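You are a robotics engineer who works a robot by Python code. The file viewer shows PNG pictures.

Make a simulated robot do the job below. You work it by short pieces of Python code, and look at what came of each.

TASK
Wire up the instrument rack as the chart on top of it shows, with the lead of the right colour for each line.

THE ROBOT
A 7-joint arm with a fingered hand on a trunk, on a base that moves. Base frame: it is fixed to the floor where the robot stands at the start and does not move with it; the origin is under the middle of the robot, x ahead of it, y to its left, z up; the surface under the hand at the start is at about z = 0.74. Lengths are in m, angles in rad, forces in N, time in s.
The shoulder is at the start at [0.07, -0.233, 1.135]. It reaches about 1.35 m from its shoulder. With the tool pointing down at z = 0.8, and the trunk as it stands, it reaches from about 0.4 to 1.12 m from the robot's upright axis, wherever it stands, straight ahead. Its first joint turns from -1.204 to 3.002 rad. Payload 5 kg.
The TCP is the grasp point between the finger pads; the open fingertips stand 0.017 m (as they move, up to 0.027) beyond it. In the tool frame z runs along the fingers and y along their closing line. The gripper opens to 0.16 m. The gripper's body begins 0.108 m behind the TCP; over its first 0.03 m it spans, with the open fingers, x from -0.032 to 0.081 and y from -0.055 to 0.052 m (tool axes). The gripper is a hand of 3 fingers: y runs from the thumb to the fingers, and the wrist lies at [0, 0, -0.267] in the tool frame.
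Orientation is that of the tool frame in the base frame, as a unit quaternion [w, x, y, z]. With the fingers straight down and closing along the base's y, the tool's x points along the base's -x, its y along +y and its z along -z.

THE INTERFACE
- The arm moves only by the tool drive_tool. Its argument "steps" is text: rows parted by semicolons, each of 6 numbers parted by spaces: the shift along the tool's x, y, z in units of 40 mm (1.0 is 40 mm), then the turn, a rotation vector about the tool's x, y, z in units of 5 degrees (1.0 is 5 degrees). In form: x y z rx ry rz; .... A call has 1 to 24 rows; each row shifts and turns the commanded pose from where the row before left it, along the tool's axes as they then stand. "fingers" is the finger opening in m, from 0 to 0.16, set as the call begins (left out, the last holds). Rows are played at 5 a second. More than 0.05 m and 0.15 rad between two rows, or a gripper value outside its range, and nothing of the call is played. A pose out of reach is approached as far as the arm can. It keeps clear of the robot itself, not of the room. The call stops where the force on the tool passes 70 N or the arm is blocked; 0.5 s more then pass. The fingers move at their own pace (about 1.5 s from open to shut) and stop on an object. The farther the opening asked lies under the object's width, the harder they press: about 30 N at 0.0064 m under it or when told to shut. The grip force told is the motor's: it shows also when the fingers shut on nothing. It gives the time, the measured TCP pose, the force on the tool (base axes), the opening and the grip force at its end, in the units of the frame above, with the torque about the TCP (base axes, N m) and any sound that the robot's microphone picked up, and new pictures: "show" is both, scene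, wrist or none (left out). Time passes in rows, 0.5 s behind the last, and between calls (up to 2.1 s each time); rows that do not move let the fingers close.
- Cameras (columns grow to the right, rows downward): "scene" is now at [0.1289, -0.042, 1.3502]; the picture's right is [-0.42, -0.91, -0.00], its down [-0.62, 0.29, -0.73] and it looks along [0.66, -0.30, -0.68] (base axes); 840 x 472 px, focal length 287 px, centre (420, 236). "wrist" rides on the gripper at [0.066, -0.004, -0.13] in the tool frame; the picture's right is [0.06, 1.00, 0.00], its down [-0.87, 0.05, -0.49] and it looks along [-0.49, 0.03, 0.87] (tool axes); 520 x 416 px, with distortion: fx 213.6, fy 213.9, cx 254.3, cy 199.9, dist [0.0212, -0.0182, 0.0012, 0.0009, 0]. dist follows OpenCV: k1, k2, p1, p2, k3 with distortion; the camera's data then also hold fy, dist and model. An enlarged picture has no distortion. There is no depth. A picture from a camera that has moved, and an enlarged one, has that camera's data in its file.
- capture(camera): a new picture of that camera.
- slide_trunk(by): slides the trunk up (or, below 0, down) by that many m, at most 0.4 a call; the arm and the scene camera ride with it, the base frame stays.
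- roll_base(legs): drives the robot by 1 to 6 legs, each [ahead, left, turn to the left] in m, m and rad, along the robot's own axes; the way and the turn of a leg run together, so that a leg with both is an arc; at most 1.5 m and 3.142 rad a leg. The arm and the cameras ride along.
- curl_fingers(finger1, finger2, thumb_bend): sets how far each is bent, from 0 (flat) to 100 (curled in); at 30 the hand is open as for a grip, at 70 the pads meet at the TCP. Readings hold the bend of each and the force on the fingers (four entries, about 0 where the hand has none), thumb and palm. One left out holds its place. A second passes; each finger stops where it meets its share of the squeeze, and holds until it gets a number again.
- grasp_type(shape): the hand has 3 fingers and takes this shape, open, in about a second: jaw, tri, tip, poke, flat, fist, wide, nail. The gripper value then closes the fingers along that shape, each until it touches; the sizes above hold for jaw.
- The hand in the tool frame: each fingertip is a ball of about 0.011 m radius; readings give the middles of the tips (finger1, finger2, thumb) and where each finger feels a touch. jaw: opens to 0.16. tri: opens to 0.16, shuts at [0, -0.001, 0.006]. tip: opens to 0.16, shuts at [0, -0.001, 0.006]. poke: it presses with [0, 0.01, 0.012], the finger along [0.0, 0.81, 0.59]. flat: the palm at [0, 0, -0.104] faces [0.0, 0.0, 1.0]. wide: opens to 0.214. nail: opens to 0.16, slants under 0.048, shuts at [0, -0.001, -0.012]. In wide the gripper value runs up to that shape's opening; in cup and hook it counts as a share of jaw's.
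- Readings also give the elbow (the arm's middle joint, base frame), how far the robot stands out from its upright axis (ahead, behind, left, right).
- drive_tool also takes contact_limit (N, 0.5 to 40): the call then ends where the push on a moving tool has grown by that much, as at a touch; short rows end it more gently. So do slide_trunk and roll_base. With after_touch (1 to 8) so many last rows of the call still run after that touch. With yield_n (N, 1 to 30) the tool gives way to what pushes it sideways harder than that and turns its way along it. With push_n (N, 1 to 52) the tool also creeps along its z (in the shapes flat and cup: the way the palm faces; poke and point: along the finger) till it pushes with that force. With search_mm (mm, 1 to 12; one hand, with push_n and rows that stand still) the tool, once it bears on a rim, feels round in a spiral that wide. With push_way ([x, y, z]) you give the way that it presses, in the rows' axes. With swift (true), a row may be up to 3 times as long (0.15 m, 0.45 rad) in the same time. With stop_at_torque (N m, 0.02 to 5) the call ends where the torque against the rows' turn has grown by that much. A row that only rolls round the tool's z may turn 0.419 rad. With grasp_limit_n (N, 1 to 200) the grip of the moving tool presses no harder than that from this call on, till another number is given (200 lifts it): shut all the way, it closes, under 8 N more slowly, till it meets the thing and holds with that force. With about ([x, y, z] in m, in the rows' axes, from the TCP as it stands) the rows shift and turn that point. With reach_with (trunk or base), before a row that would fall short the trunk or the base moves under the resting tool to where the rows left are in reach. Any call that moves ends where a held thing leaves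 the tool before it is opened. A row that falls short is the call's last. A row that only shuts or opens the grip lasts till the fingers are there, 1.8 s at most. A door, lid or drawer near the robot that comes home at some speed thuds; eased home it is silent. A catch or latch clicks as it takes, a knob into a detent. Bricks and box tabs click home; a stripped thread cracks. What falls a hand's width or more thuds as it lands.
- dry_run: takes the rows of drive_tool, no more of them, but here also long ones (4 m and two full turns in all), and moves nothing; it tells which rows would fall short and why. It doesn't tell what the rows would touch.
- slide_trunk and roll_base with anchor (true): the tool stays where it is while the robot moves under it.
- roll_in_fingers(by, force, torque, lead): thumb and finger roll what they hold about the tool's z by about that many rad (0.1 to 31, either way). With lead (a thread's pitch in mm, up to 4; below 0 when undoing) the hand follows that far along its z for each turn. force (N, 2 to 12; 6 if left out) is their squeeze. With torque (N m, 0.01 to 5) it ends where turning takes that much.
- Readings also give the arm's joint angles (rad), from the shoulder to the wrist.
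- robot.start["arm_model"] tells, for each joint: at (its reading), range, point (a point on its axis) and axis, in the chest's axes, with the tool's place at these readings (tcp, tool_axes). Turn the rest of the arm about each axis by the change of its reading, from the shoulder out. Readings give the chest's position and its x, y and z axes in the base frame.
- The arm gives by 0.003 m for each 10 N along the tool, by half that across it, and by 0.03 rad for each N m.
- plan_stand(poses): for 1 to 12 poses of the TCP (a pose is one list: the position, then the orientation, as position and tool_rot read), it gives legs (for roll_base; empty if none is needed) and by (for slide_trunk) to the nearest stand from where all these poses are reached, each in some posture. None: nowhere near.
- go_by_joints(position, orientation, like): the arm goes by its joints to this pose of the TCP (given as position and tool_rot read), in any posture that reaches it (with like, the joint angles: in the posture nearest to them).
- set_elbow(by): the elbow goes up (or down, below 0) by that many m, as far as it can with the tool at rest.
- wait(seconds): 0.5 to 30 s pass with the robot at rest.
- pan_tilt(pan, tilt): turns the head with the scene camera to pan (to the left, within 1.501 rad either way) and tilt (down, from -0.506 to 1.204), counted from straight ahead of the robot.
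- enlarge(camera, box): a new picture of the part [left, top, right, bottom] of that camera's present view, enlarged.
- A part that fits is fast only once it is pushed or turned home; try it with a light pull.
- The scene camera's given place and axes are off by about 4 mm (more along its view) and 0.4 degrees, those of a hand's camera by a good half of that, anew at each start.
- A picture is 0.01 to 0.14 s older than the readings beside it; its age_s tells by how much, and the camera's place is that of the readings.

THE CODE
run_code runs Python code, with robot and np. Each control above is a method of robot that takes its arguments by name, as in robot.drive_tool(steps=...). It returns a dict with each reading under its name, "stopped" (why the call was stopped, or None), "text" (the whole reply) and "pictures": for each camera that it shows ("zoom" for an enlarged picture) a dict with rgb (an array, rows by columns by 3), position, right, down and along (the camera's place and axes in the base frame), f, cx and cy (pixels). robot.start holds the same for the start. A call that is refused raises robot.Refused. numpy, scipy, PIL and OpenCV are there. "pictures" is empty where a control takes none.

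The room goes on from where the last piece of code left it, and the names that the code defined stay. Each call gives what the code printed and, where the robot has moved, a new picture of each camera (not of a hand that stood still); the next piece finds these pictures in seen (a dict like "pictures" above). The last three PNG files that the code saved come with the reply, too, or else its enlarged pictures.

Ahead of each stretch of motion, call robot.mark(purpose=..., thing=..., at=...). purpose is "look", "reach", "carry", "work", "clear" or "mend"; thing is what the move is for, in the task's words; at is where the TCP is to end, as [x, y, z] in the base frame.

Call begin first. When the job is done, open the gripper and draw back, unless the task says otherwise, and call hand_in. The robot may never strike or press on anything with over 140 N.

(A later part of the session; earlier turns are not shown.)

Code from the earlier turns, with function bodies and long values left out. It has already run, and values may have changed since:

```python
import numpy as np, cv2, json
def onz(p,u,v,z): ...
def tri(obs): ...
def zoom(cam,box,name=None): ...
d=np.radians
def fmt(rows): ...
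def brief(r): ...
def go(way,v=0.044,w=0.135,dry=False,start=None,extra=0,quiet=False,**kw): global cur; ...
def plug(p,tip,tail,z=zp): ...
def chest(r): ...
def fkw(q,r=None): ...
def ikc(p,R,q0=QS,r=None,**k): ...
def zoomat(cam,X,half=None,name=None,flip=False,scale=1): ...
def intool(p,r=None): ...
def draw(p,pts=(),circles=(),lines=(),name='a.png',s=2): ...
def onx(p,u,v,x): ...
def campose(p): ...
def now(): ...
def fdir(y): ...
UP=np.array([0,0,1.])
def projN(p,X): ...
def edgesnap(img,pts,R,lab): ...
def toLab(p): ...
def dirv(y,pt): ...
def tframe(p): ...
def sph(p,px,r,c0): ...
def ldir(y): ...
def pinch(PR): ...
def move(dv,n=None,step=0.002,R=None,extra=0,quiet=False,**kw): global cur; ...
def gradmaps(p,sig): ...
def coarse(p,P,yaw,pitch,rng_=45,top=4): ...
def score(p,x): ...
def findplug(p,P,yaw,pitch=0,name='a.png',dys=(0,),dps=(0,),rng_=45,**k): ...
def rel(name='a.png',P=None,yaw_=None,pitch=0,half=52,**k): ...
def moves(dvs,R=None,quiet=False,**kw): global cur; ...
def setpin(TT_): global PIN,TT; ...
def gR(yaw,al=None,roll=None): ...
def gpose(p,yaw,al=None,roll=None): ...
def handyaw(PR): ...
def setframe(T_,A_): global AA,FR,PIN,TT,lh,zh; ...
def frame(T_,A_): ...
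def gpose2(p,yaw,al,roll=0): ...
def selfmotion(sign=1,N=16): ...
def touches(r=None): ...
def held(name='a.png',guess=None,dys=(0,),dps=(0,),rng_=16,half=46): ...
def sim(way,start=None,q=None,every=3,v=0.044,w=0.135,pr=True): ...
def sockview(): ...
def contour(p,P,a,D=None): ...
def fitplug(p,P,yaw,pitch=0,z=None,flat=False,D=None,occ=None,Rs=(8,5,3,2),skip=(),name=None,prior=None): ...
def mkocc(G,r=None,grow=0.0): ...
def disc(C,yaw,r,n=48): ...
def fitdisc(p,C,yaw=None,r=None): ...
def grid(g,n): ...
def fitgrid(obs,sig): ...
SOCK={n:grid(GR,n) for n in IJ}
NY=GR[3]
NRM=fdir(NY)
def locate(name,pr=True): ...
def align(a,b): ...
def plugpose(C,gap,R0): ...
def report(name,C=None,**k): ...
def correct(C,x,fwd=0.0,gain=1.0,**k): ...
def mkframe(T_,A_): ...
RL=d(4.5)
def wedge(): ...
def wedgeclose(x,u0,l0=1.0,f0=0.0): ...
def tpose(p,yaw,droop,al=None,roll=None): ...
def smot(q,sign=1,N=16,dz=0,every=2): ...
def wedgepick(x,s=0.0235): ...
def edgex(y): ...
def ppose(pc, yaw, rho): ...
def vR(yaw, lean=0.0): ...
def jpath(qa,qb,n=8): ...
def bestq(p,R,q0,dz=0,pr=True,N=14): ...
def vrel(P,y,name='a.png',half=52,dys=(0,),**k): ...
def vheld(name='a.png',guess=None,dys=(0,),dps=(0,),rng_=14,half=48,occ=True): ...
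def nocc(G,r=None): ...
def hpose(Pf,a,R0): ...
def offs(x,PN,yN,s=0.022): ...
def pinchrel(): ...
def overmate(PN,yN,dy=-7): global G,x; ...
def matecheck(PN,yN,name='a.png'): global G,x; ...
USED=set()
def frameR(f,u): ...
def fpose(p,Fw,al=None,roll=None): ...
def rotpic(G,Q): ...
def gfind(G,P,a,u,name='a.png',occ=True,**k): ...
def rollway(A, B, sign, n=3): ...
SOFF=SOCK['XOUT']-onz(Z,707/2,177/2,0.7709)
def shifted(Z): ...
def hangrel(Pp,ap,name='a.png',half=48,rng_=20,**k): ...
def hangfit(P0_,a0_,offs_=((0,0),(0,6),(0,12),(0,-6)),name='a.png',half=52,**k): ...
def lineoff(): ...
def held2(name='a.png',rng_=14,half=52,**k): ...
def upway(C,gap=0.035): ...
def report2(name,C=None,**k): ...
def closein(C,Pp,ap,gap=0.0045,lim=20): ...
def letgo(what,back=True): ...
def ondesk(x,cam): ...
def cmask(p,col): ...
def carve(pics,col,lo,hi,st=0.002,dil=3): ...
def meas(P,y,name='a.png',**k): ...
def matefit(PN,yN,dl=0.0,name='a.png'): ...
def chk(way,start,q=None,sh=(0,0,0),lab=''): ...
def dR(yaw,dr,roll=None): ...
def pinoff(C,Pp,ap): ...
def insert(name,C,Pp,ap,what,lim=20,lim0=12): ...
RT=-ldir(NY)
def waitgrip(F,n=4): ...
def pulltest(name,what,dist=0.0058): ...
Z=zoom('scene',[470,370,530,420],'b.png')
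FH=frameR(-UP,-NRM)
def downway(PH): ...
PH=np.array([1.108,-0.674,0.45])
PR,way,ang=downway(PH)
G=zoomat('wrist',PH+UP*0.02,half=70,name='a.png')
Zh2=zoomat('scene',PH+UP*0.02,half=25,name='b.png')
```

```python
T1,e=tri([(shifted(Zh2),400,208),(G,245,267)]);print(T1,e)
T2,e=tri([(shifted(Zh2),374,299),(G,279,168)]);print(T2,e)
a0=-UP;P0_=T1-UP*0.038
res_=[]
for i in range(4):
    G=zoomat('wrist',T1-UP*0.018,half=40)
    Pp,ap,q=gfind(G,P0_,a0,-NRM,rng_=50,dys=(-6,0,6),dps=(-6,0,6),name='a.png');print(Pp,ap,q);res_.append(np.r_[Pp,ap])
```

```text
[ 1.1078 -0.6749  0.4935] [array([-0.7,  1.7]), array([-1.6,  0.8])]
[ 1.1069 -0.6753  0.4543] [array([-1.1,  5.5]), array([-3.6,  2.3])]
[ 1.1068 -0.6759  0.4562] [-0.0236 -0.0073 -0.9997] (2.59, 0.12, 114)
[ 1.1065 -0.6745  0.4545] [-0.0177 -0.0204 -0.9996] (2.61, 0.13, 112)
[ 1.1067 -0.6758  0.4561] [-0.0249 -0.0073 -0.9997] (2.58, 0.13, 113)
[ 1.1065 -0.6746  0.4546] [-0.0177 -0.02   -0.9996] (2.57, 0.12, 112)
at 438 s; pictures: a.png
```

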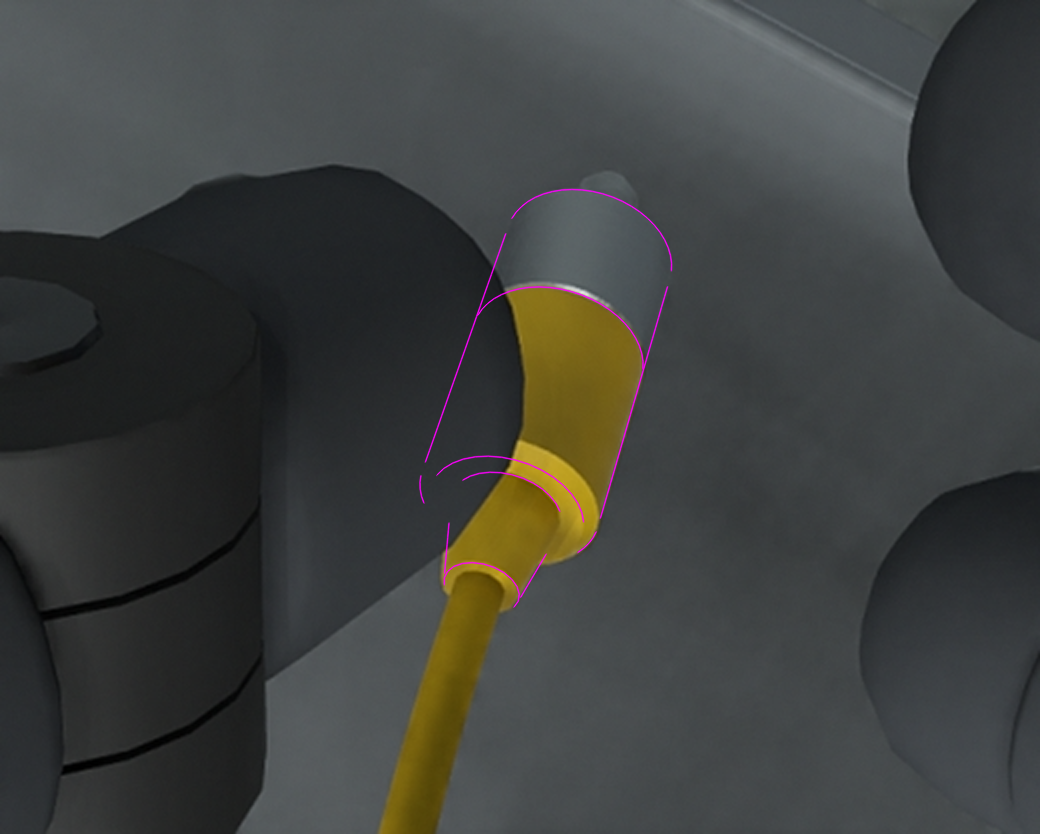

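```python
Pp=np.mean(res_,0)[:3];ap=np.mean(res_,0)[3:];ap/=np.linalg.norm(ap)
tg=fpose(Pp+FH@[-0.032,0.001,0.016],FH)
robot.mark(purpose='reach',thing='yellow lead, second plug',at=list(fpose(Pp+FH@[-0.0245,0.001,0.001],FH)[0]))
go([tg],start=now(),v=0.02,extra=1,fingers=0.016)
Pp,ap,Fw=hangrel(Pp,ap,rng_=36)
```

```text
t 439.4 stop None p [ 1.109  -0.7007  0.4909] F [0.5, 0.7, 1.1] T [0.04, 0.0, -0.02] w 0.0162 ff 0.0
  q [-0.349, 0.887, -0.148, 1.705, -0.6, -0.677, -0.675] tips [[0.0144, 0.0183, 0.0067], [-0.0158, 0.0186, 0.0059], [0.0004, -0.0197, 0.004]] bend [66.0, 66.0, 66.0] fforce [0.0, 0.0, 0.0, 0.1, 0.0, 0.1]
   ["joints allow a turn about the tool's z of: [3.84, -2.618]"]
  err [-0.0006 -0.0007  0.0008] [-0.33 -0.13 -0.08]
plug [ 1.106  -0.6767  0.4562] [-0.026 -0.006 -1.   ] (3.29, 0.05, 137) | pinch rel front f,l,u [-32.3   1.7  16.3] alpha 68.6 side -1.5
plug above thumb-finger2 line by -16.4 mm; s of tips [21.  31.4 34.7] dist [42.4 26.2 26.8]
at 439 s; pictures: scene, wrist, a.png
```

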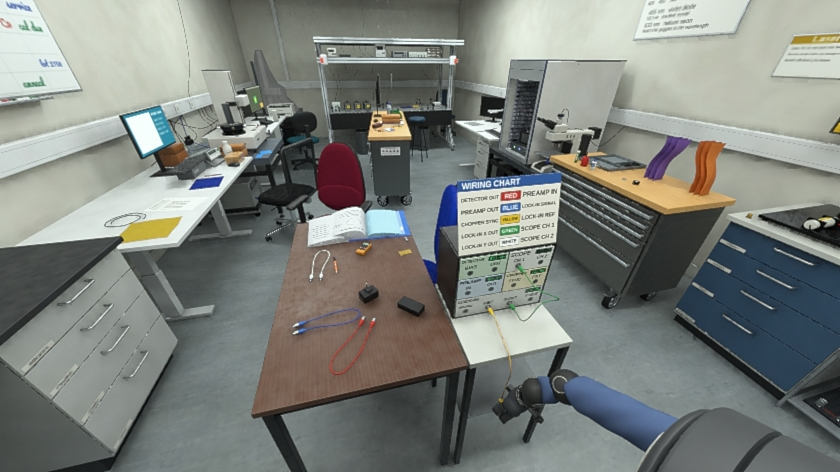

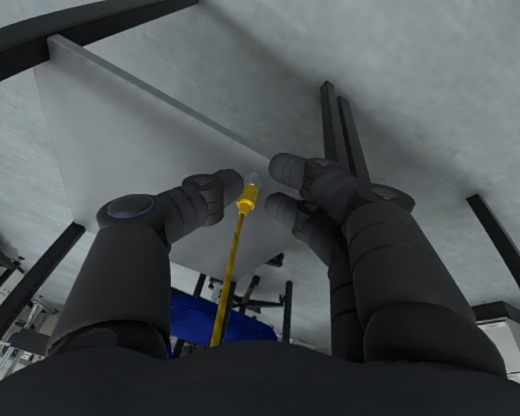

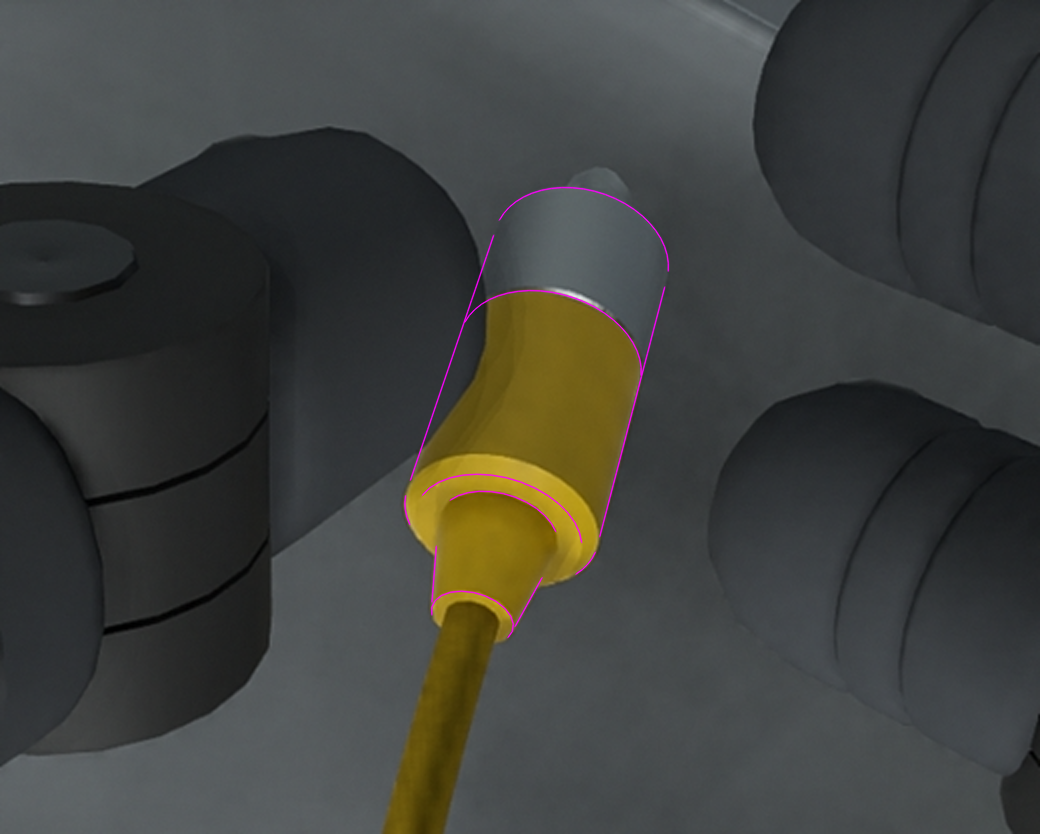

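```python
def hangin(Pp,ap,Fw,tl=0.001,toff=-1.4):
    v=Fw.T@(pinch(now())-Pp);dv=Fw@np.array([-0.0245-v[0],tl-v[1],(lineoff()-toff)*1e-3])
    moves([dv*0.25,dv*0.35,dv*0.25,dv*0.1,dv*0.05,0*UP],fingers=0.013,quiet=True);print(touches())
    return hangrel(Pp,ap,rng_=30)
Pp,ap,Fw=hangin(Pp,ap,Fw)
```

```text
[None, None, None]
plug [ 1.1032 -0.6841  0.4686] [-0.053  0.086 -0.995] (2.16, 0.34, 82) | pinch rel front f,l,u [-12.2   1.8  -8.7] alpha 73.6 side -3.9
plug above thumb-finger2 line by 8.6 mm; s of tips [ 4.2 10.8 14.9] dist [17.5 17.8 24.3]
at 441 s; pictures: scene, wrist, a.png
```

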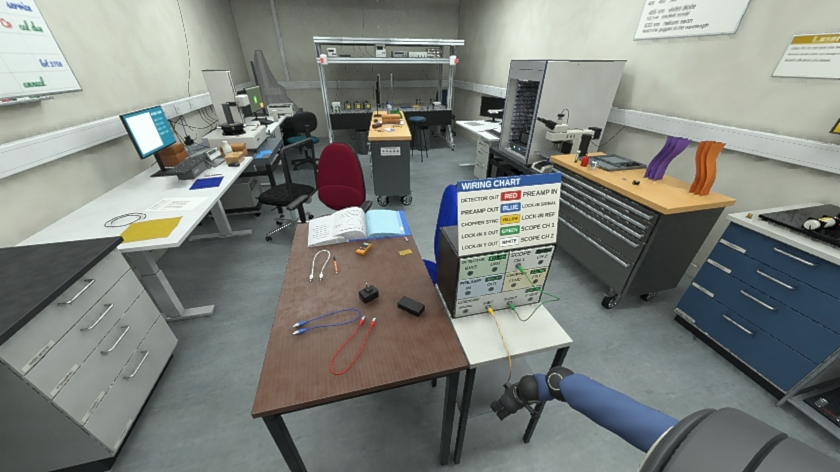

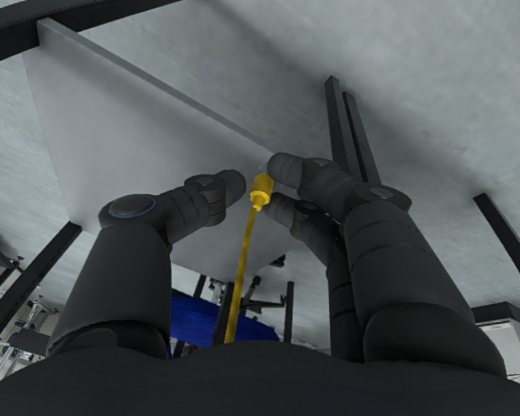

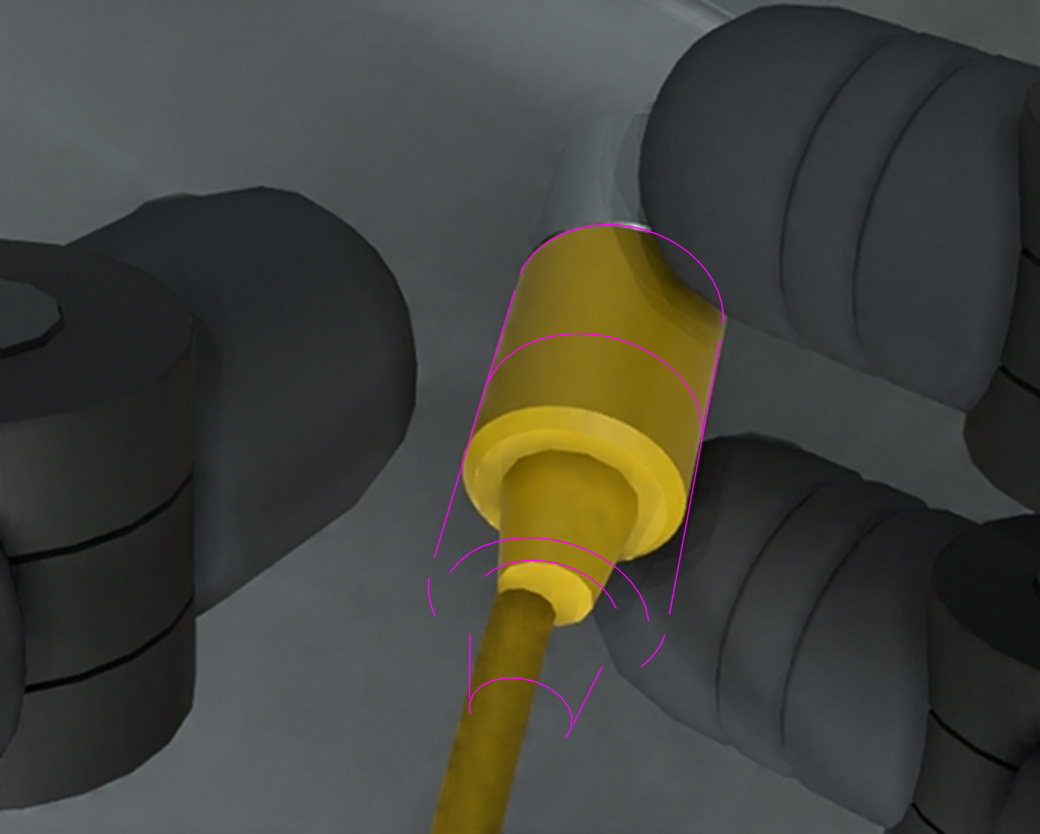

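```python
Pr=np.array([1.106,-0.6767,0.4562]);ar=np.array([-0.026,-0.006,-1.0]);ar/=np.linalg.norm(ar)
for i in range(5):
    Pp,ap,Fw=hangfit(Pr,ar,offs_=((0,0),(0,6),(0,12),(0,-6),(-4,6)))
```

```text
plug [ 1.1049 -0.6788  0.4567] [-0.031 -0.025 -0.999] (3.53, 0.1, 143) | pinch rel front f,l,u [-24.6   1.1  -1.5] alpha 67.5 side -1.7
plug above thumb-finger2 line by 1.4 mm; s of tips [13.9 23.7 26.9] dist [23.7 17.3 21.3]
plug [ 1.1049 -0.6788  0.4567] [-0.031 -0.025 -0.999] (3.57, 0.11, 147) | pinch rel front f,l,u [-24.6   1.2  -1.5] alpha 67.5 side -1.7
plug above thumb-finger2 line by 1.4 mm; s of tips [13.9 23.7 26.9] dist [23.7 17.3 21.3]
plug [ 1.1049 -0.6788  0.4568] [-0.031 -0.025 -0.999] (3.54, 0.09, 147) | pinch rel front f,l,u [-24.6   1.1  -1.5] alpha 67.5 side -1.7
plug above thumb-finger2 line by 1.5 mm; s of tips [13.9 23.7 26.9] dist [23.7 17.3 21.3]
plug [ 1.1049 -0.6788  0.4567] [-0.031 -0.025 -0.999] (3.5, 0.11, 143) | pinch rel front f,l,u [-24.6   1.2  -1.5] alpha 67.5 side -1.7
plug above thumb-finger2 line by 1.4 mm; s of tips [14.  23.7 26.9] dist [23.8 17.3 21.3]
plug [ 1.1049 -0.6788  0.4567] [-0.031 -0.025 -0.999] (3.5, 0.11, 145) | pinch rel front f,l,u [-24.6   1.1  -1.5] alpha 67.5 side -1.7
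plug above thumb-finger2 line by 1.4 mm; s of tips [13.9 23.7 26.9] dist [23.7 17.3 21.3]
at 442 s; pictures: a.png
```

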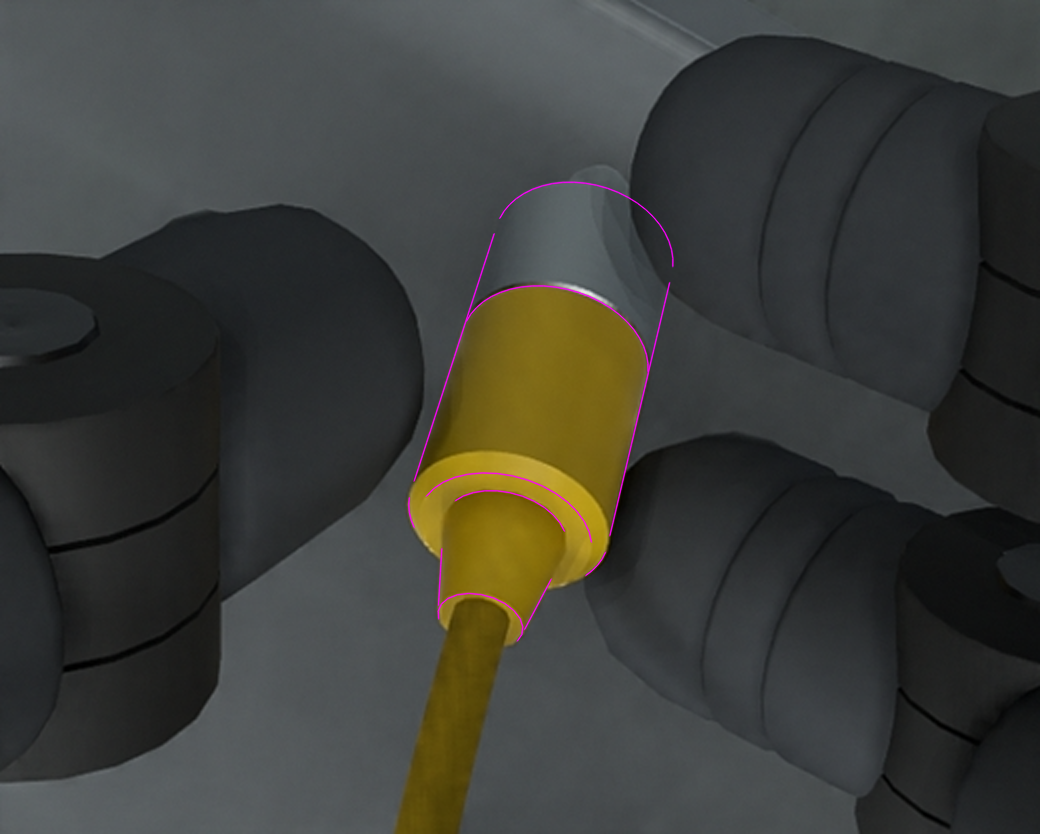

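```python
moves([Fw@[0,0.0006,0.0012],Fw@[0,0.0005,0.0011]],fingers=0.0095,quiet=True);print(touches())
Pp,ap,Fw=hangfit(Pp,ap,offs_=((0,0),(0,6),(0,-6)))
```

```text
[None, [-0.0109, 0.0079, 0.0049], [-0.0048, -0.0049, 0.0039]]
plug [ 1.1059 -0.6792  0.4557] [ 0.029 -0.017 -0.999] (2.67, 0.15, 71) | pinch rel front f,l,u [-24.    2.6  -0.8] alpha 68.5 side 1.7
plug above thumb-finger2 line by -1.2 mm; s of tips [17.5 24.4 25.2] dist [23.1 13.6 17.4]
at 443 s; pictures: scene, wrist, a.png
```

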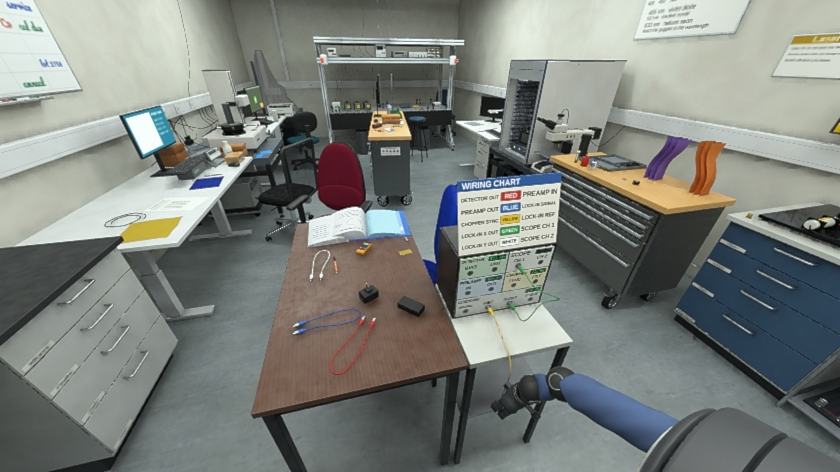

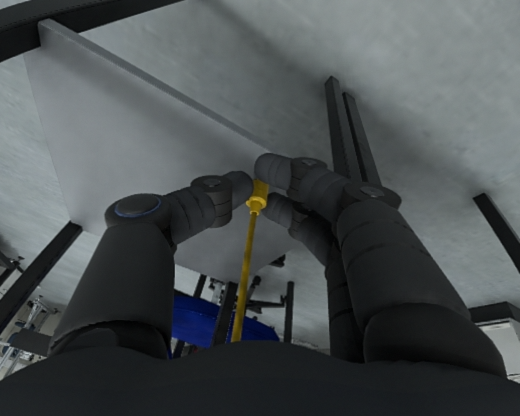

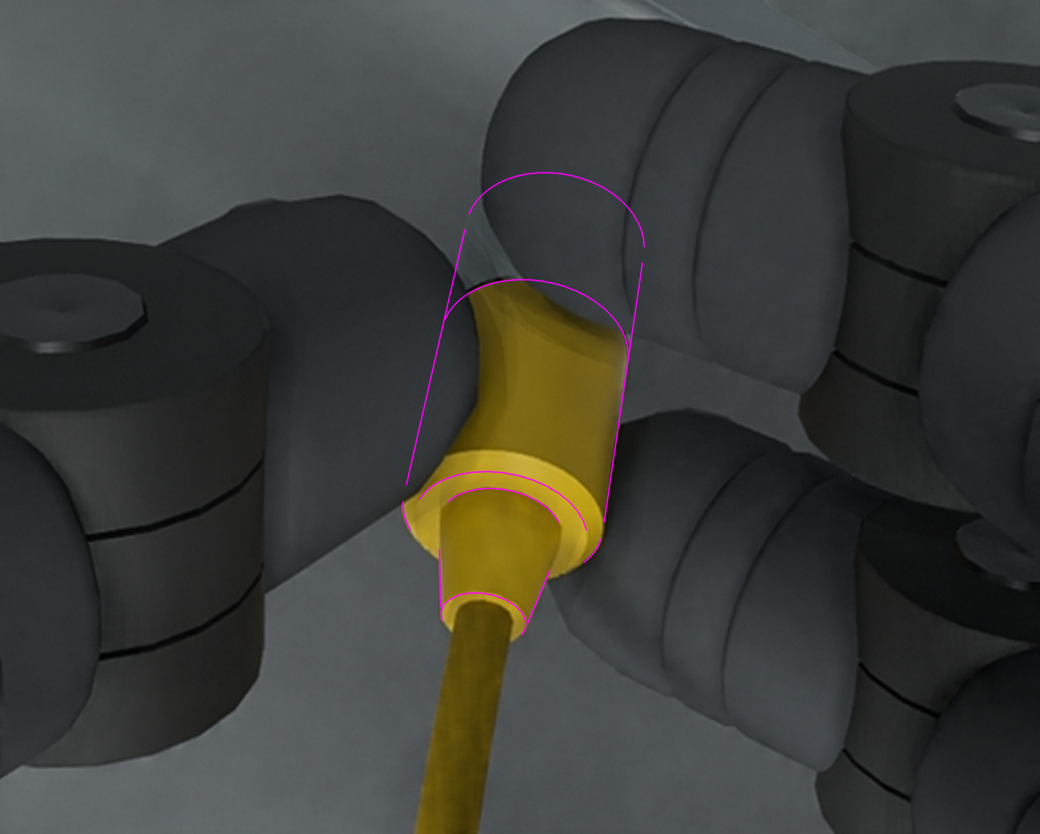

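```python
moves([0*UP,0*UP],fingers=0,grasp_limit_n=12)
Pp,ap=held2()
def upway2(C,gap=0.03,left=0.0,roll=8,zmid=0.835):
    PR=now();tg=plugpose(C,gap,gR(NY,roll=RL+d(roll)));f,ang=rollway(PR,tg,1)
    x0,x1=PR[0][0],tg[0][0]-left;e=-0.672-0.066*(x0-1.2);zt=tg[0][2]
    P=lambda t,yy,z:np.array([x0+(x1-x0)*t,e+yy,z])
    return PR,[(P(0.05,-0.06,PR[0][2]+0.09),f(0.12,0.04)),(P(0.25,-0.088,0.725),f(0.45,0.35)),(P(0.55,-0.035,max(zmid,zt-0.10)),f(0.8,0.72)),(tg[0]-NRM*0.055+ldir(NY)*left,f(1,0.97)),tg]
PR,way=upway2(SOCK['SYNC'],left=0.025)
q=sim(way,start=PR,every=4);go(way,start=PR,dry=True)
```

```text
t 443.5 stop None p [ 1.112  -0.6875  0.4839] F [-0.8, 0.8, -0.1] T [0.0, 0.01, 0.04] w 0.0066 ff 11.6
  q [-0.312, 0.874, -0.164, 1.669, -0.604, -0.672, -0.691] tips [[0.0154, 0.0057, 0.0027], [-0.014, 0.0152, 0.0054], [-0.0005, -0.012, 0.0038]] bend [72.0, 68.0, 69.0] fforce [0.0, 6.8, 0.0, 0.1, 6.8, 0.1]
   ['mean force: [0.0, 0.3, -0.1]', 'touch: [-, [-0.0108, 0.0083, 0.0054], [-0.0049, -0.0044, 0.004]]', "joints allow a turn about the tool's z of: [3.84, -2.618]"]
held P [-0.2  6.3 28.3] alpha 69.1 side 1.0 (2.46, 0.13, 66) chord 14.1, its middle over the axis 0.2
plug above thumb-finger2 line by -0.6 mm; s of tips [18.7 24.8 25.4] dist [23.4 13.4 17. ]
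4 tcp [ 1.12 -0.73  0.61] q [-0.65  0.93  0.12  1.97 -0.51 -0.66 -0.39] elbow [ 1.3  -1.29  1.05] wrist [ 1.12 -0.86  0.84] 
8 tcp [ 1.12 -0.75  0.69] q [-0.81  0.78  0.37  2.11 -0.48 -0.63 -0.01] elbow [ 1.27 -1.38  1.04] wrist [ 1.12 -0.91  0.9 ] 
12 tcp [ 1.13 -0.75  0.75] q [-0.84  0.65  0.51  2.2  -0.48 -0.6   0.39] elbow [ 1.22 -1.44  1.02] wrist [ 1.13 -0.94  0.93] 
16 tcp [ 1.14 -0.73  0.8 ] q [-0.81  0.56  0.61  2.23 -0.51 -0.52  0.84] elbow [ 1.19 -1.45  0.99] wrist [ 1.14 -0.94  0.96] 
20 tcp [ 1.15 -0.7   0.84] q [-0.71  0.47  0.64  2.23 -0.49 -0.52  1.25] elbow [ 1.15 -1.44  0.94] wrist [ 1.14 -0.93  0.97] 
24 tcp [ 1.16 -0.64  0.86] q [-0.57  0.44  0.66  2.16 -0.52 -0.47  1.71] elbow [ 1.12 -1.39  0.9 ] wrist [ 1.15 -0.88  0.97] 
28 tcp [ 1.2  -0.54  0.87] q [-0.35  0.47  0.63  1.98 -0.54 -0.46  2.  ] elbow [ 1.12 -1.28  0.87] wrist [ 1.19 -0.79  0.97] 
28 rows: every row is in reach
fingertips at the last pose, as now bent (base frame): [[1.202, -0.533, 0.884], [1.219, -0.54, 0.859], [1.189, -0.539, 0.865]]
at 443 s; pictures: scene, wrist, a.png
```

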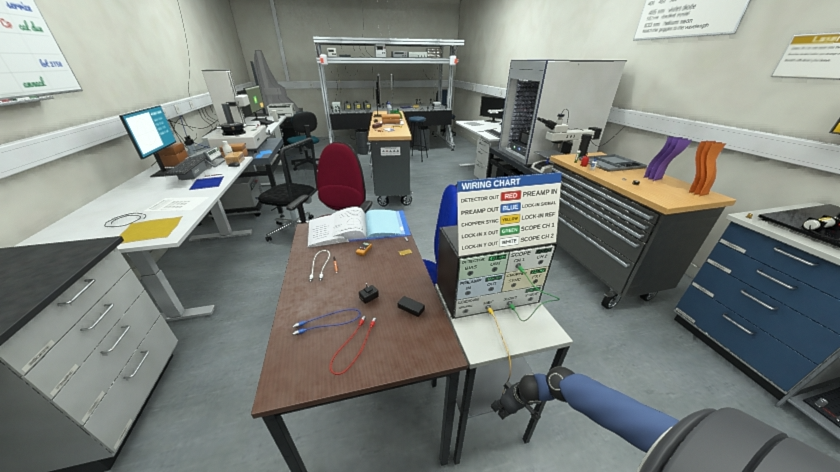

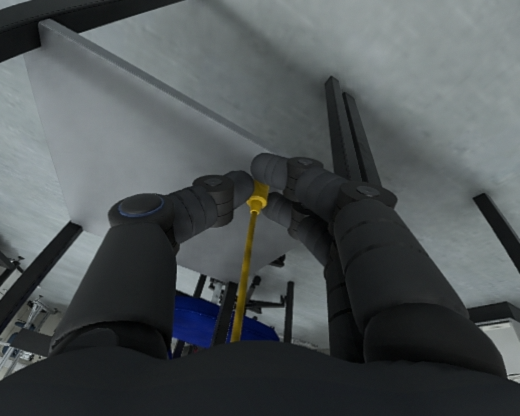

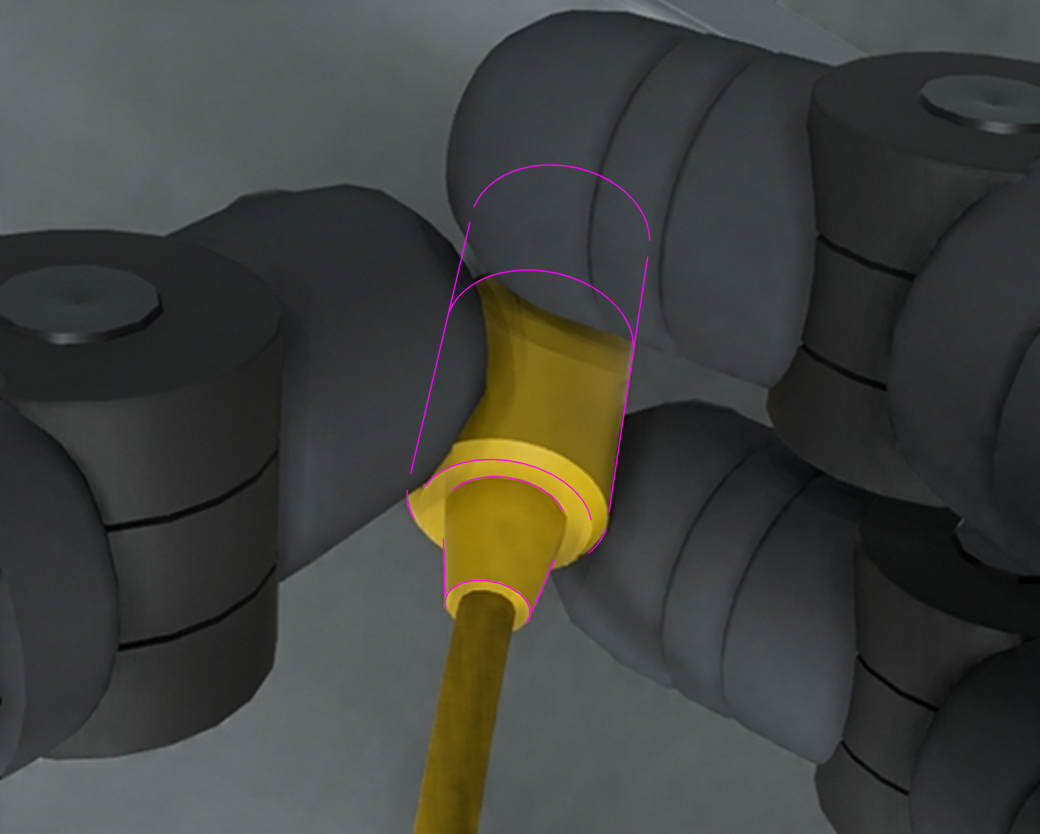

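```python
robot.mark(purpose='carry',thing='yellow lead, second plug to CHOPPER SYNC',at=list(way[-1][0]+NRM*0.025))
go(way,start=now(),extra=1)
C,Pp,ap=report2('SYNC')
Z=zoom('scene',[460,255,580,365],'b.png')
```

```text
t 451.5 stop None p [ 1.2008 -0.5414  0.8706] F [0.2, 0.3, -0.3] T [-0.01, 0.01, -0.03] w 0.005 ff 12.0
  q [-0.34, 0.456, 0.642, 1.991, -0.553, -0.469, 1.981] tips [[0.0149, 0.0039, 0.0032], [-0.0146, 0.0153, 0.0071], [-0.0003, -0.0118, 0.0026]] bend [73.0, 68.0, 69.0] fforce [0.0, 8.3, 0.0, 0.1, 8.6, 0.0]
   ['touch: [-, [-0.0104, 0.0093, 0.0056], [-0.0049, -0.0043, 0.0048]]', "joints allow a turn about the tool's z of: [1.396, -5.585]"]
  err [-0.0005 -0.0009  0.0012] [ 0.19 -0.32  0.17]
sockets seen ['CH2', 'PREIN', 'PREOUT', 'SIGNAL'] shift mm [ 0.   0.5 -0.2] worst 0.8
held P [ 0.1  6.4 29.2] alpha 68.1 side 2.9 (2.54, 0.06, 59) chord 14.7, its middle over the axis 0.9
plug above thumb-finger2 line by -0.9 mm; s of tips [18.9 24.8 26.8] dist [23.3 13.1 17.9]
pin tip rel socket: in -20.5 left 1.6 up 0.7 mm; yaw err 1.9 pitch 1.6
at 452 s; pictures: scene, wrist, a.png, b.png
```

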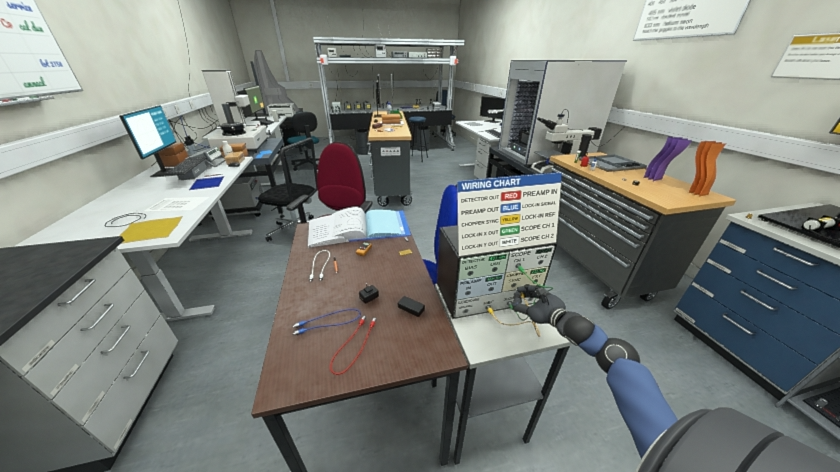

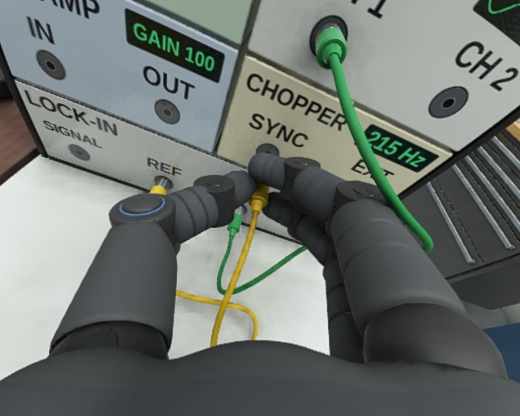

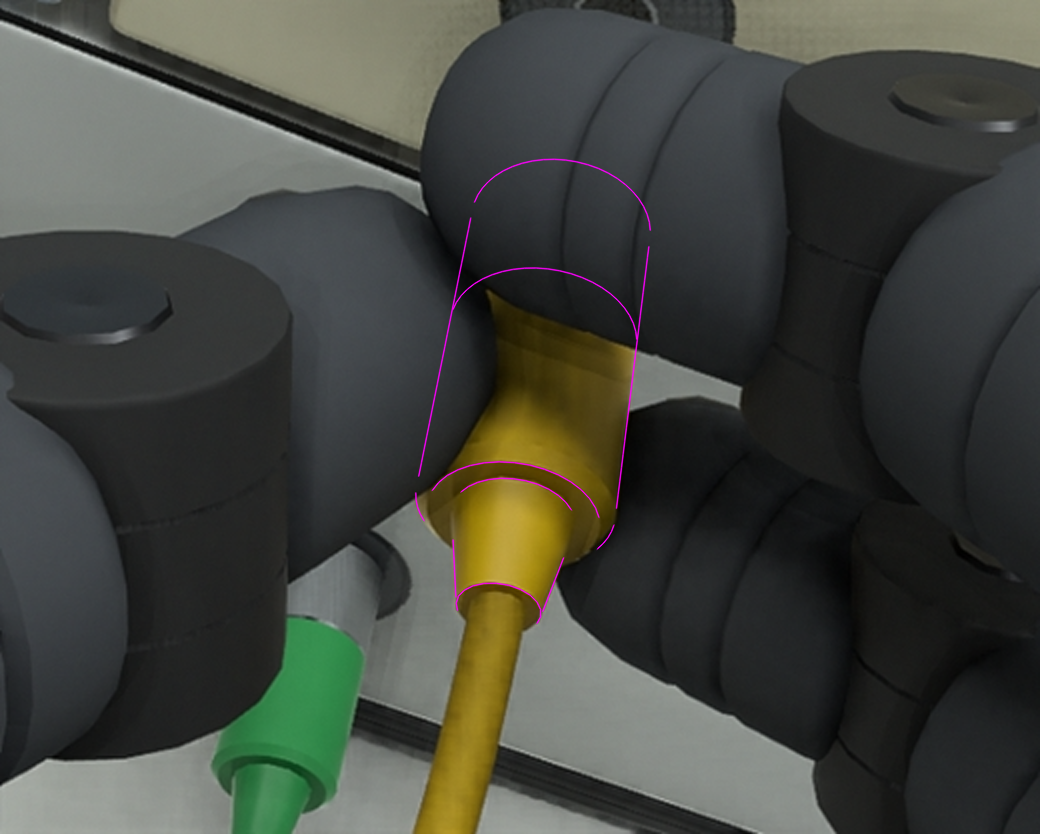

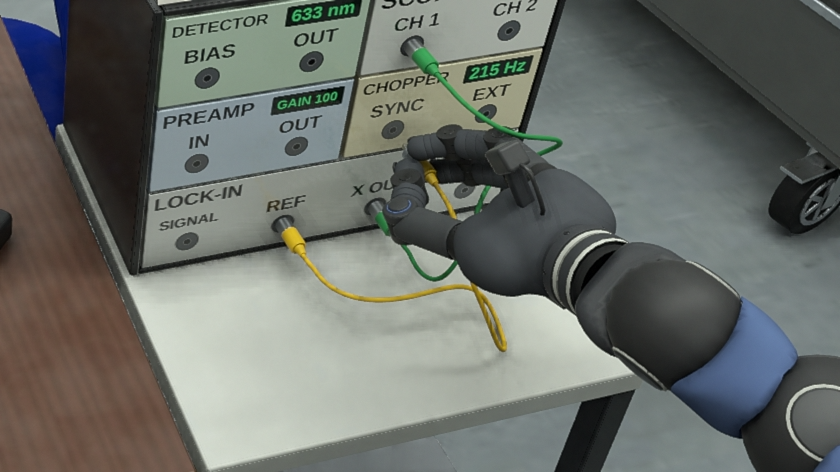

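```python
C,Pp,ap=insert('SYNC',C,Pp,ap,'the yellow plug in CHOPPER SYNC',lim=22,lim0=22)
```

```text
t 452.6 stop None p [ 1.2019 -0.5265  0.8702] F [-0.4, -0.2, -0.5] T [0.0, 0.0, -0.03] w 0.0033 ff 21.8
  q [-0.316, 0.464, 0.628, 1.97, -0.552, -0.475, 1.976] tips [[0.0158, 0.0017, 0.002], [-0.015, 0.0161, 0.0069], [0.0, -0.0106, 0.0033]] bend [74.0, 67.0, 70.0] fforce [0.0, 14.6, 0.0, 0.0, 17.6, 0.0]
   ['touch: [-, [-0.0114, 0.0095, 0.0055], [-0.0028, -0.0035, 0.0039]]', "joints allow a turn about the tool's z of: [1.396, -5.585]"]
sockets seen ['CH2', 'PREIN', 'PREOUT', 'SIGNAL'] shift mm [0.9 1.2 0.5] worst 0.8
held P [ 0.6  7.1 29.2] alpha 67.7 side 4.7 (2.25, 0.1, 61) chord 15.7, its middle over the axis 1.3
plug above thumb-finger2 line by -0.6 mm; s of tips [19.6 25.7 25.6] dist [24.9 12.7 18.2]
pin tip rel socket: in -6.6 left 0.6 up 1.3 mm; yaw err 3.5 pitch 2.4
sockets seen ['CH2', 'PREIN', 'PREOUT', 'SIGNAL'] shift mm [1.1 0.6 0.4] worst 0.8
held P [ 0.7  7.  29.3] alpha 67.6 side 5.0 (2.21, 0.21, 61) chord 15.1, its middle over the axis 1.2
plug above thumb-finger2 line by -0.7 mm; s of tips [19.5 25.8 25.5] dist [24.8 12.7 18.2]
pin tip rel socket: in -3.7 left -0.1 up -0.0 mm; yaw err 3.7 pitch 2.5
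t 456.8 stop stopped in row 15: the force on the tool changed by as much as was asked; the commanded pose now lies on the row's line, as far along as the tool got p [ 1.2035 -0.5133  0.8674] F [-0.2, -3.4, 0.4] T [0.0, 0.01, -0.04] w 0.0028 ff 22.2
  q [-0.288, 0.471, 0.614, 1.944, -0.553, -0.483, 1.981] tips [[0.0149, 0.0016, 0.0021], [-0.015, 0.0161, 0.0069], [0.0, -0.0106, 0.0033]] bend [74.0, 67.0, 70.0] fforce [0.0, 15.0, 0.0, 0.0, 18.4, 0.1]
   ['touch: [-, [-0.0107, 0.01, 0.006], [-0.003, -0.002, 0.0043]]', "joints allow a turn about the tool's z of: [1.571, -5.934]", "stopped in row 15: the force on the tool changed by as much as was asked; the commanded pose now lies on the row's line, as far along as the tool got"]
sockets seen ['CH2', 'PREIN', 'PREOUT', 'SIGNAL'] shift mm [-0.1 -0.   1.2] worst 0.8
held P [ 0.9  7.8 29.1] alpha 65.8 side 4.3 (2.31, 0.23, 63) chord 14.4, its middle over the axis 2.0
plug above thumb-finger2 line by -0.9 mm; s of tips [19.4 25.7 25.8] dist [24.3 12.4 18.5]
pin tip rel socket: in 7.0 left -0.3 up -0.8 mm; yaw err 2.4 pitch 3.9
at 457 s; pictures: scene, wrist, a.png
```

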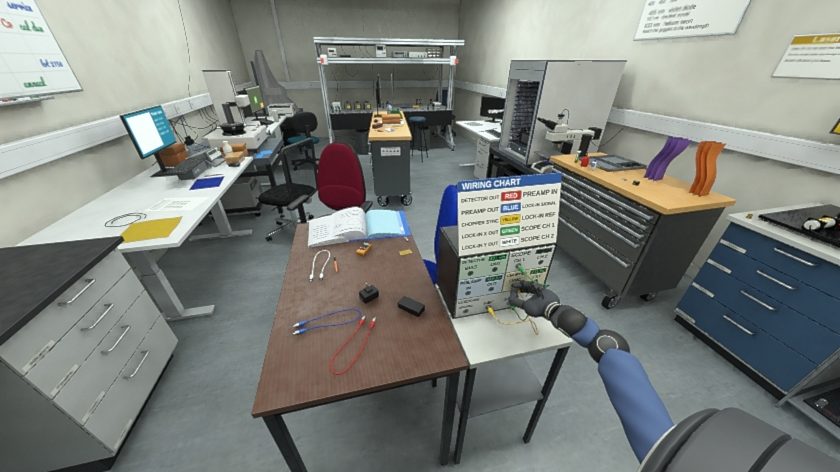

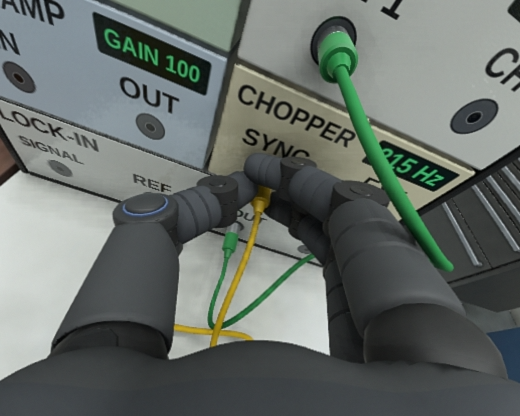

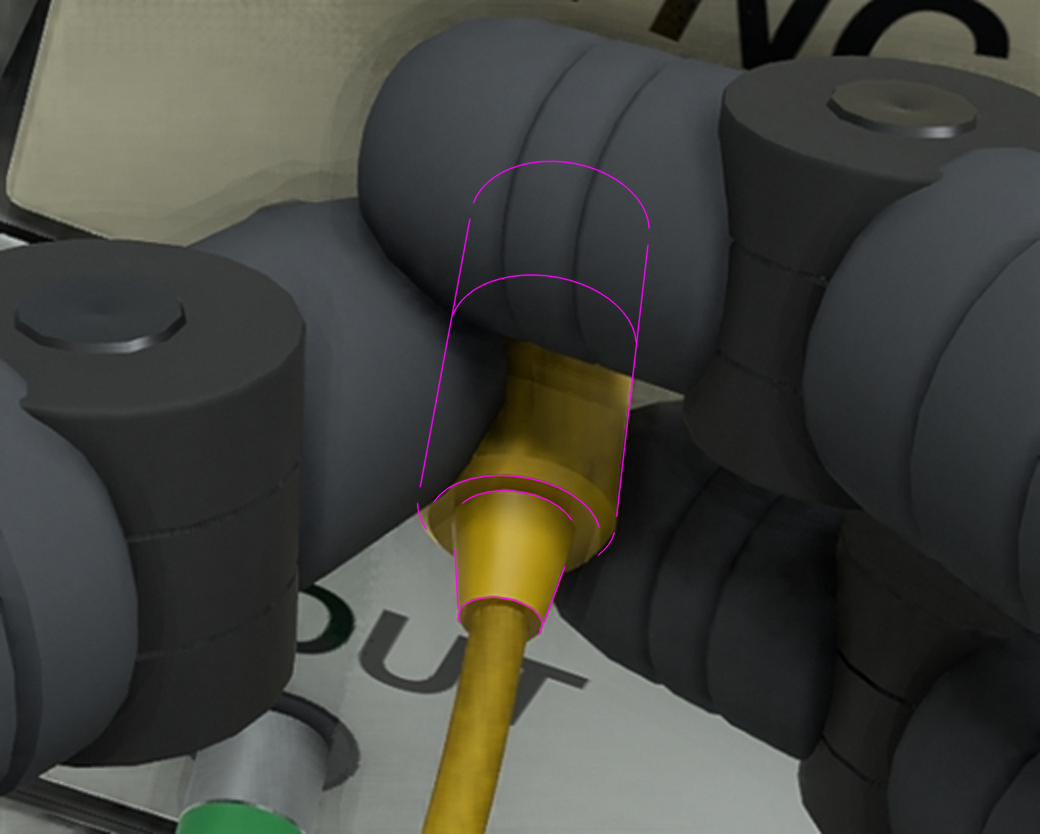

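```python
moves([UP*0.0007-RT*0.0004+NRM*0.001]*2+[NRM*0.001]*4,contact_limit=14)
C,Pp,ap=report2('SYNC')
```

```text
t 458.2 stop None p [ 1.2039 -0.5102  0.8693] F [-0.6, -9.4, -1.7] T [-0.1, -0.01, -0.1] w 0.0032 ff 21.5
  q [-0.279, 0.476, 0.611, 1.943, -0.559, -0.49, 1.986] tips [[0.0149, 0.0016, 0.0021], [-0.015, 0.0161, 0.0069], [0.0, -0.0106, 0.0033]] bend [74.0, 67.0, 70.0] fforce [0.0, 16.6, 0.1, 0.0, 19.4, 0.0]
   ['touch: [-, [-0.0107, 0.0097, 0.0058], [-0.0028, -0.0016, 0.004]]', "joints allow a turn about the tool's z of: [1.571, -6.109]", 'heard: snap']
sockets seen ['CH2', 'PREOUT', 'SIGNAL'] shift mm [0.6 1.6 0.3] worst 1.1
held P [-0.1  7.  28.9] alpha 68.9 side 4.6 (2.33, 0.19, 64) chord 13.9, its middle over the axis 1.9
plug above thumb-finger2 line by -0.6 mm; s of tips [19.7 25.1 25.1] dist [24.1 12.6 18.3]
pin tip rel socket: in 9.4 left 0.2 up -0.4 mm; yaw err 3.2 pitch 0.8
at 458 s; pictures: scene, wrist, a.png
```

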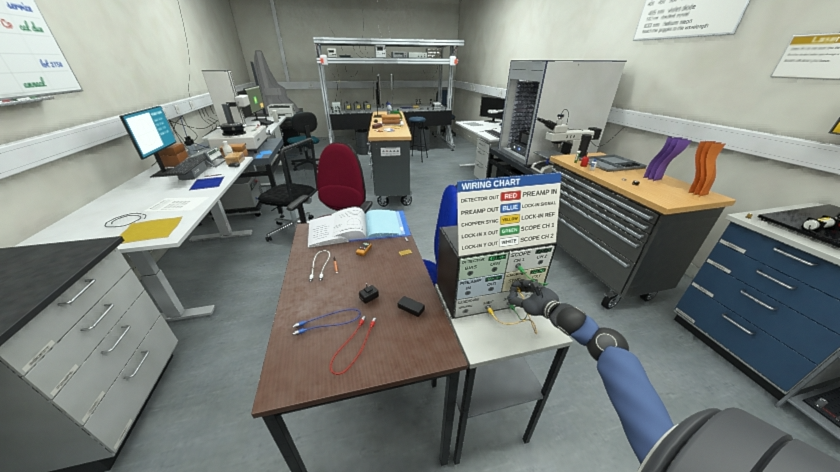

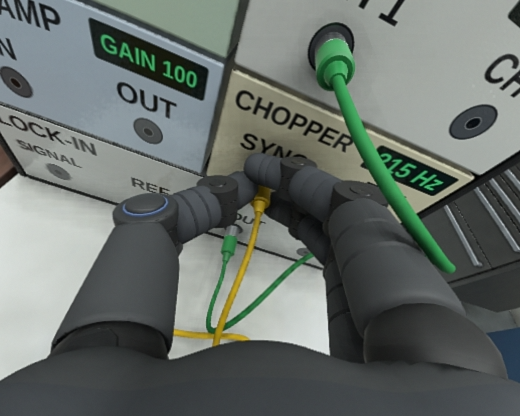

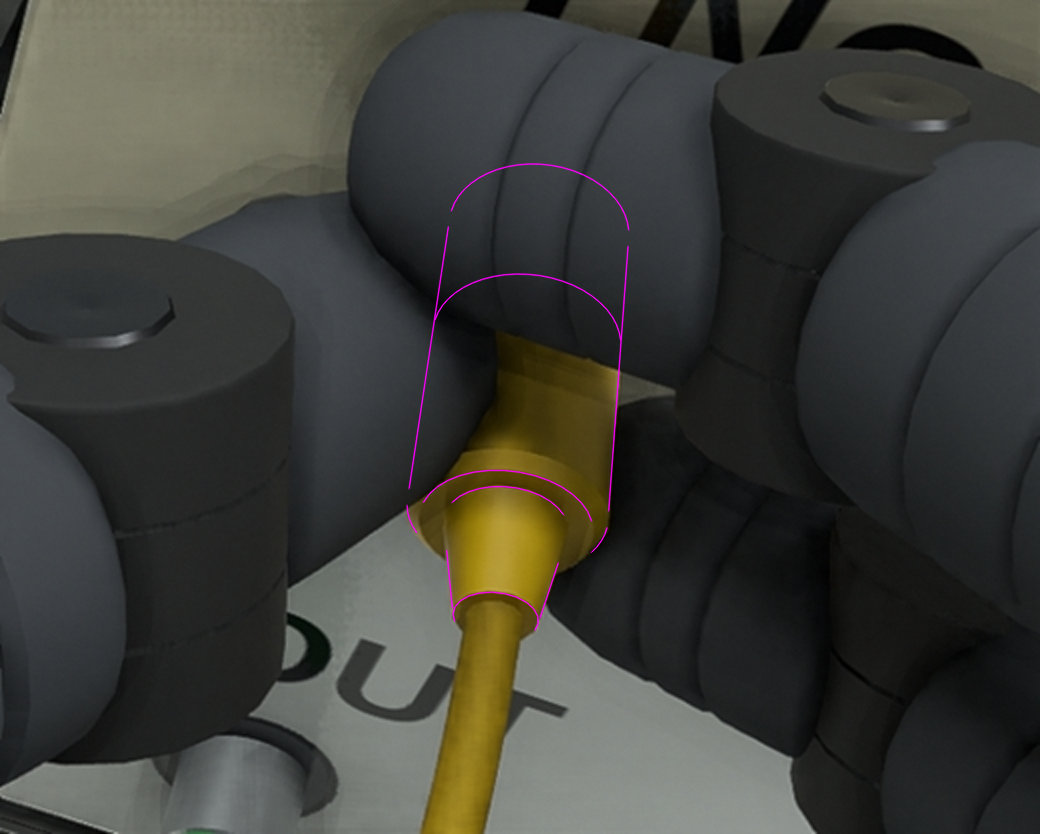

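```python
C,Pp,ap=pulltest('SYNC','the yellow plug in CHOPPER SYNC',0.0062)
```

```text
t 459.4 stop None p [ 1.2028 -0.5109  0.8699] F [0.9, 3.3, -0.6] T [0.01, 0.0, -0.04] w 0.0028 ff 22.6
  q [-0.284, 0.473, 0.614, 1.946, -0.557, -0.485, 1.983] tips [[0.0149, 0.0016, 0.0021], [-0.015, 0.0161, 0.0069], [0.0, -0.0106, 0.0033]] bend [74.0, 67.0, 70.0] fforce [0.1, 14.9, 0.1, 0.0, 17.0, 0.0]
   ['mean force: [1.05, 2.96, -0.69]', 'touch: [-, [-0.0105, 0.01, 0.0059], [-0.003, -0.0016, 0.0043]]', "joints allow a turn about the tool's z of: [1.396, -5.934]"]
sockets seen ['CH2', 'PREIN', 'PREOUT', 'SIGNAL'] shift mm [-0.1 -1.1  0.6] worst 0.8
held P [-0.3  7.5 30.1] alpha 69.2 side 3.4 (2.12, 0.19, 59) chord 13.9, its middle over the axis 2.1
plug above thumb-finger2 line by -0.7 mm; s of tips [21.2 26.  26.5] dist [24.5 12.4 18.5]
pin tip rel socket: in 9.7 left -0.1 up -0.9 mm; yaw err 2.2 pitch 0.3
at 459 s; pictures: scene, wrist, a.png
```

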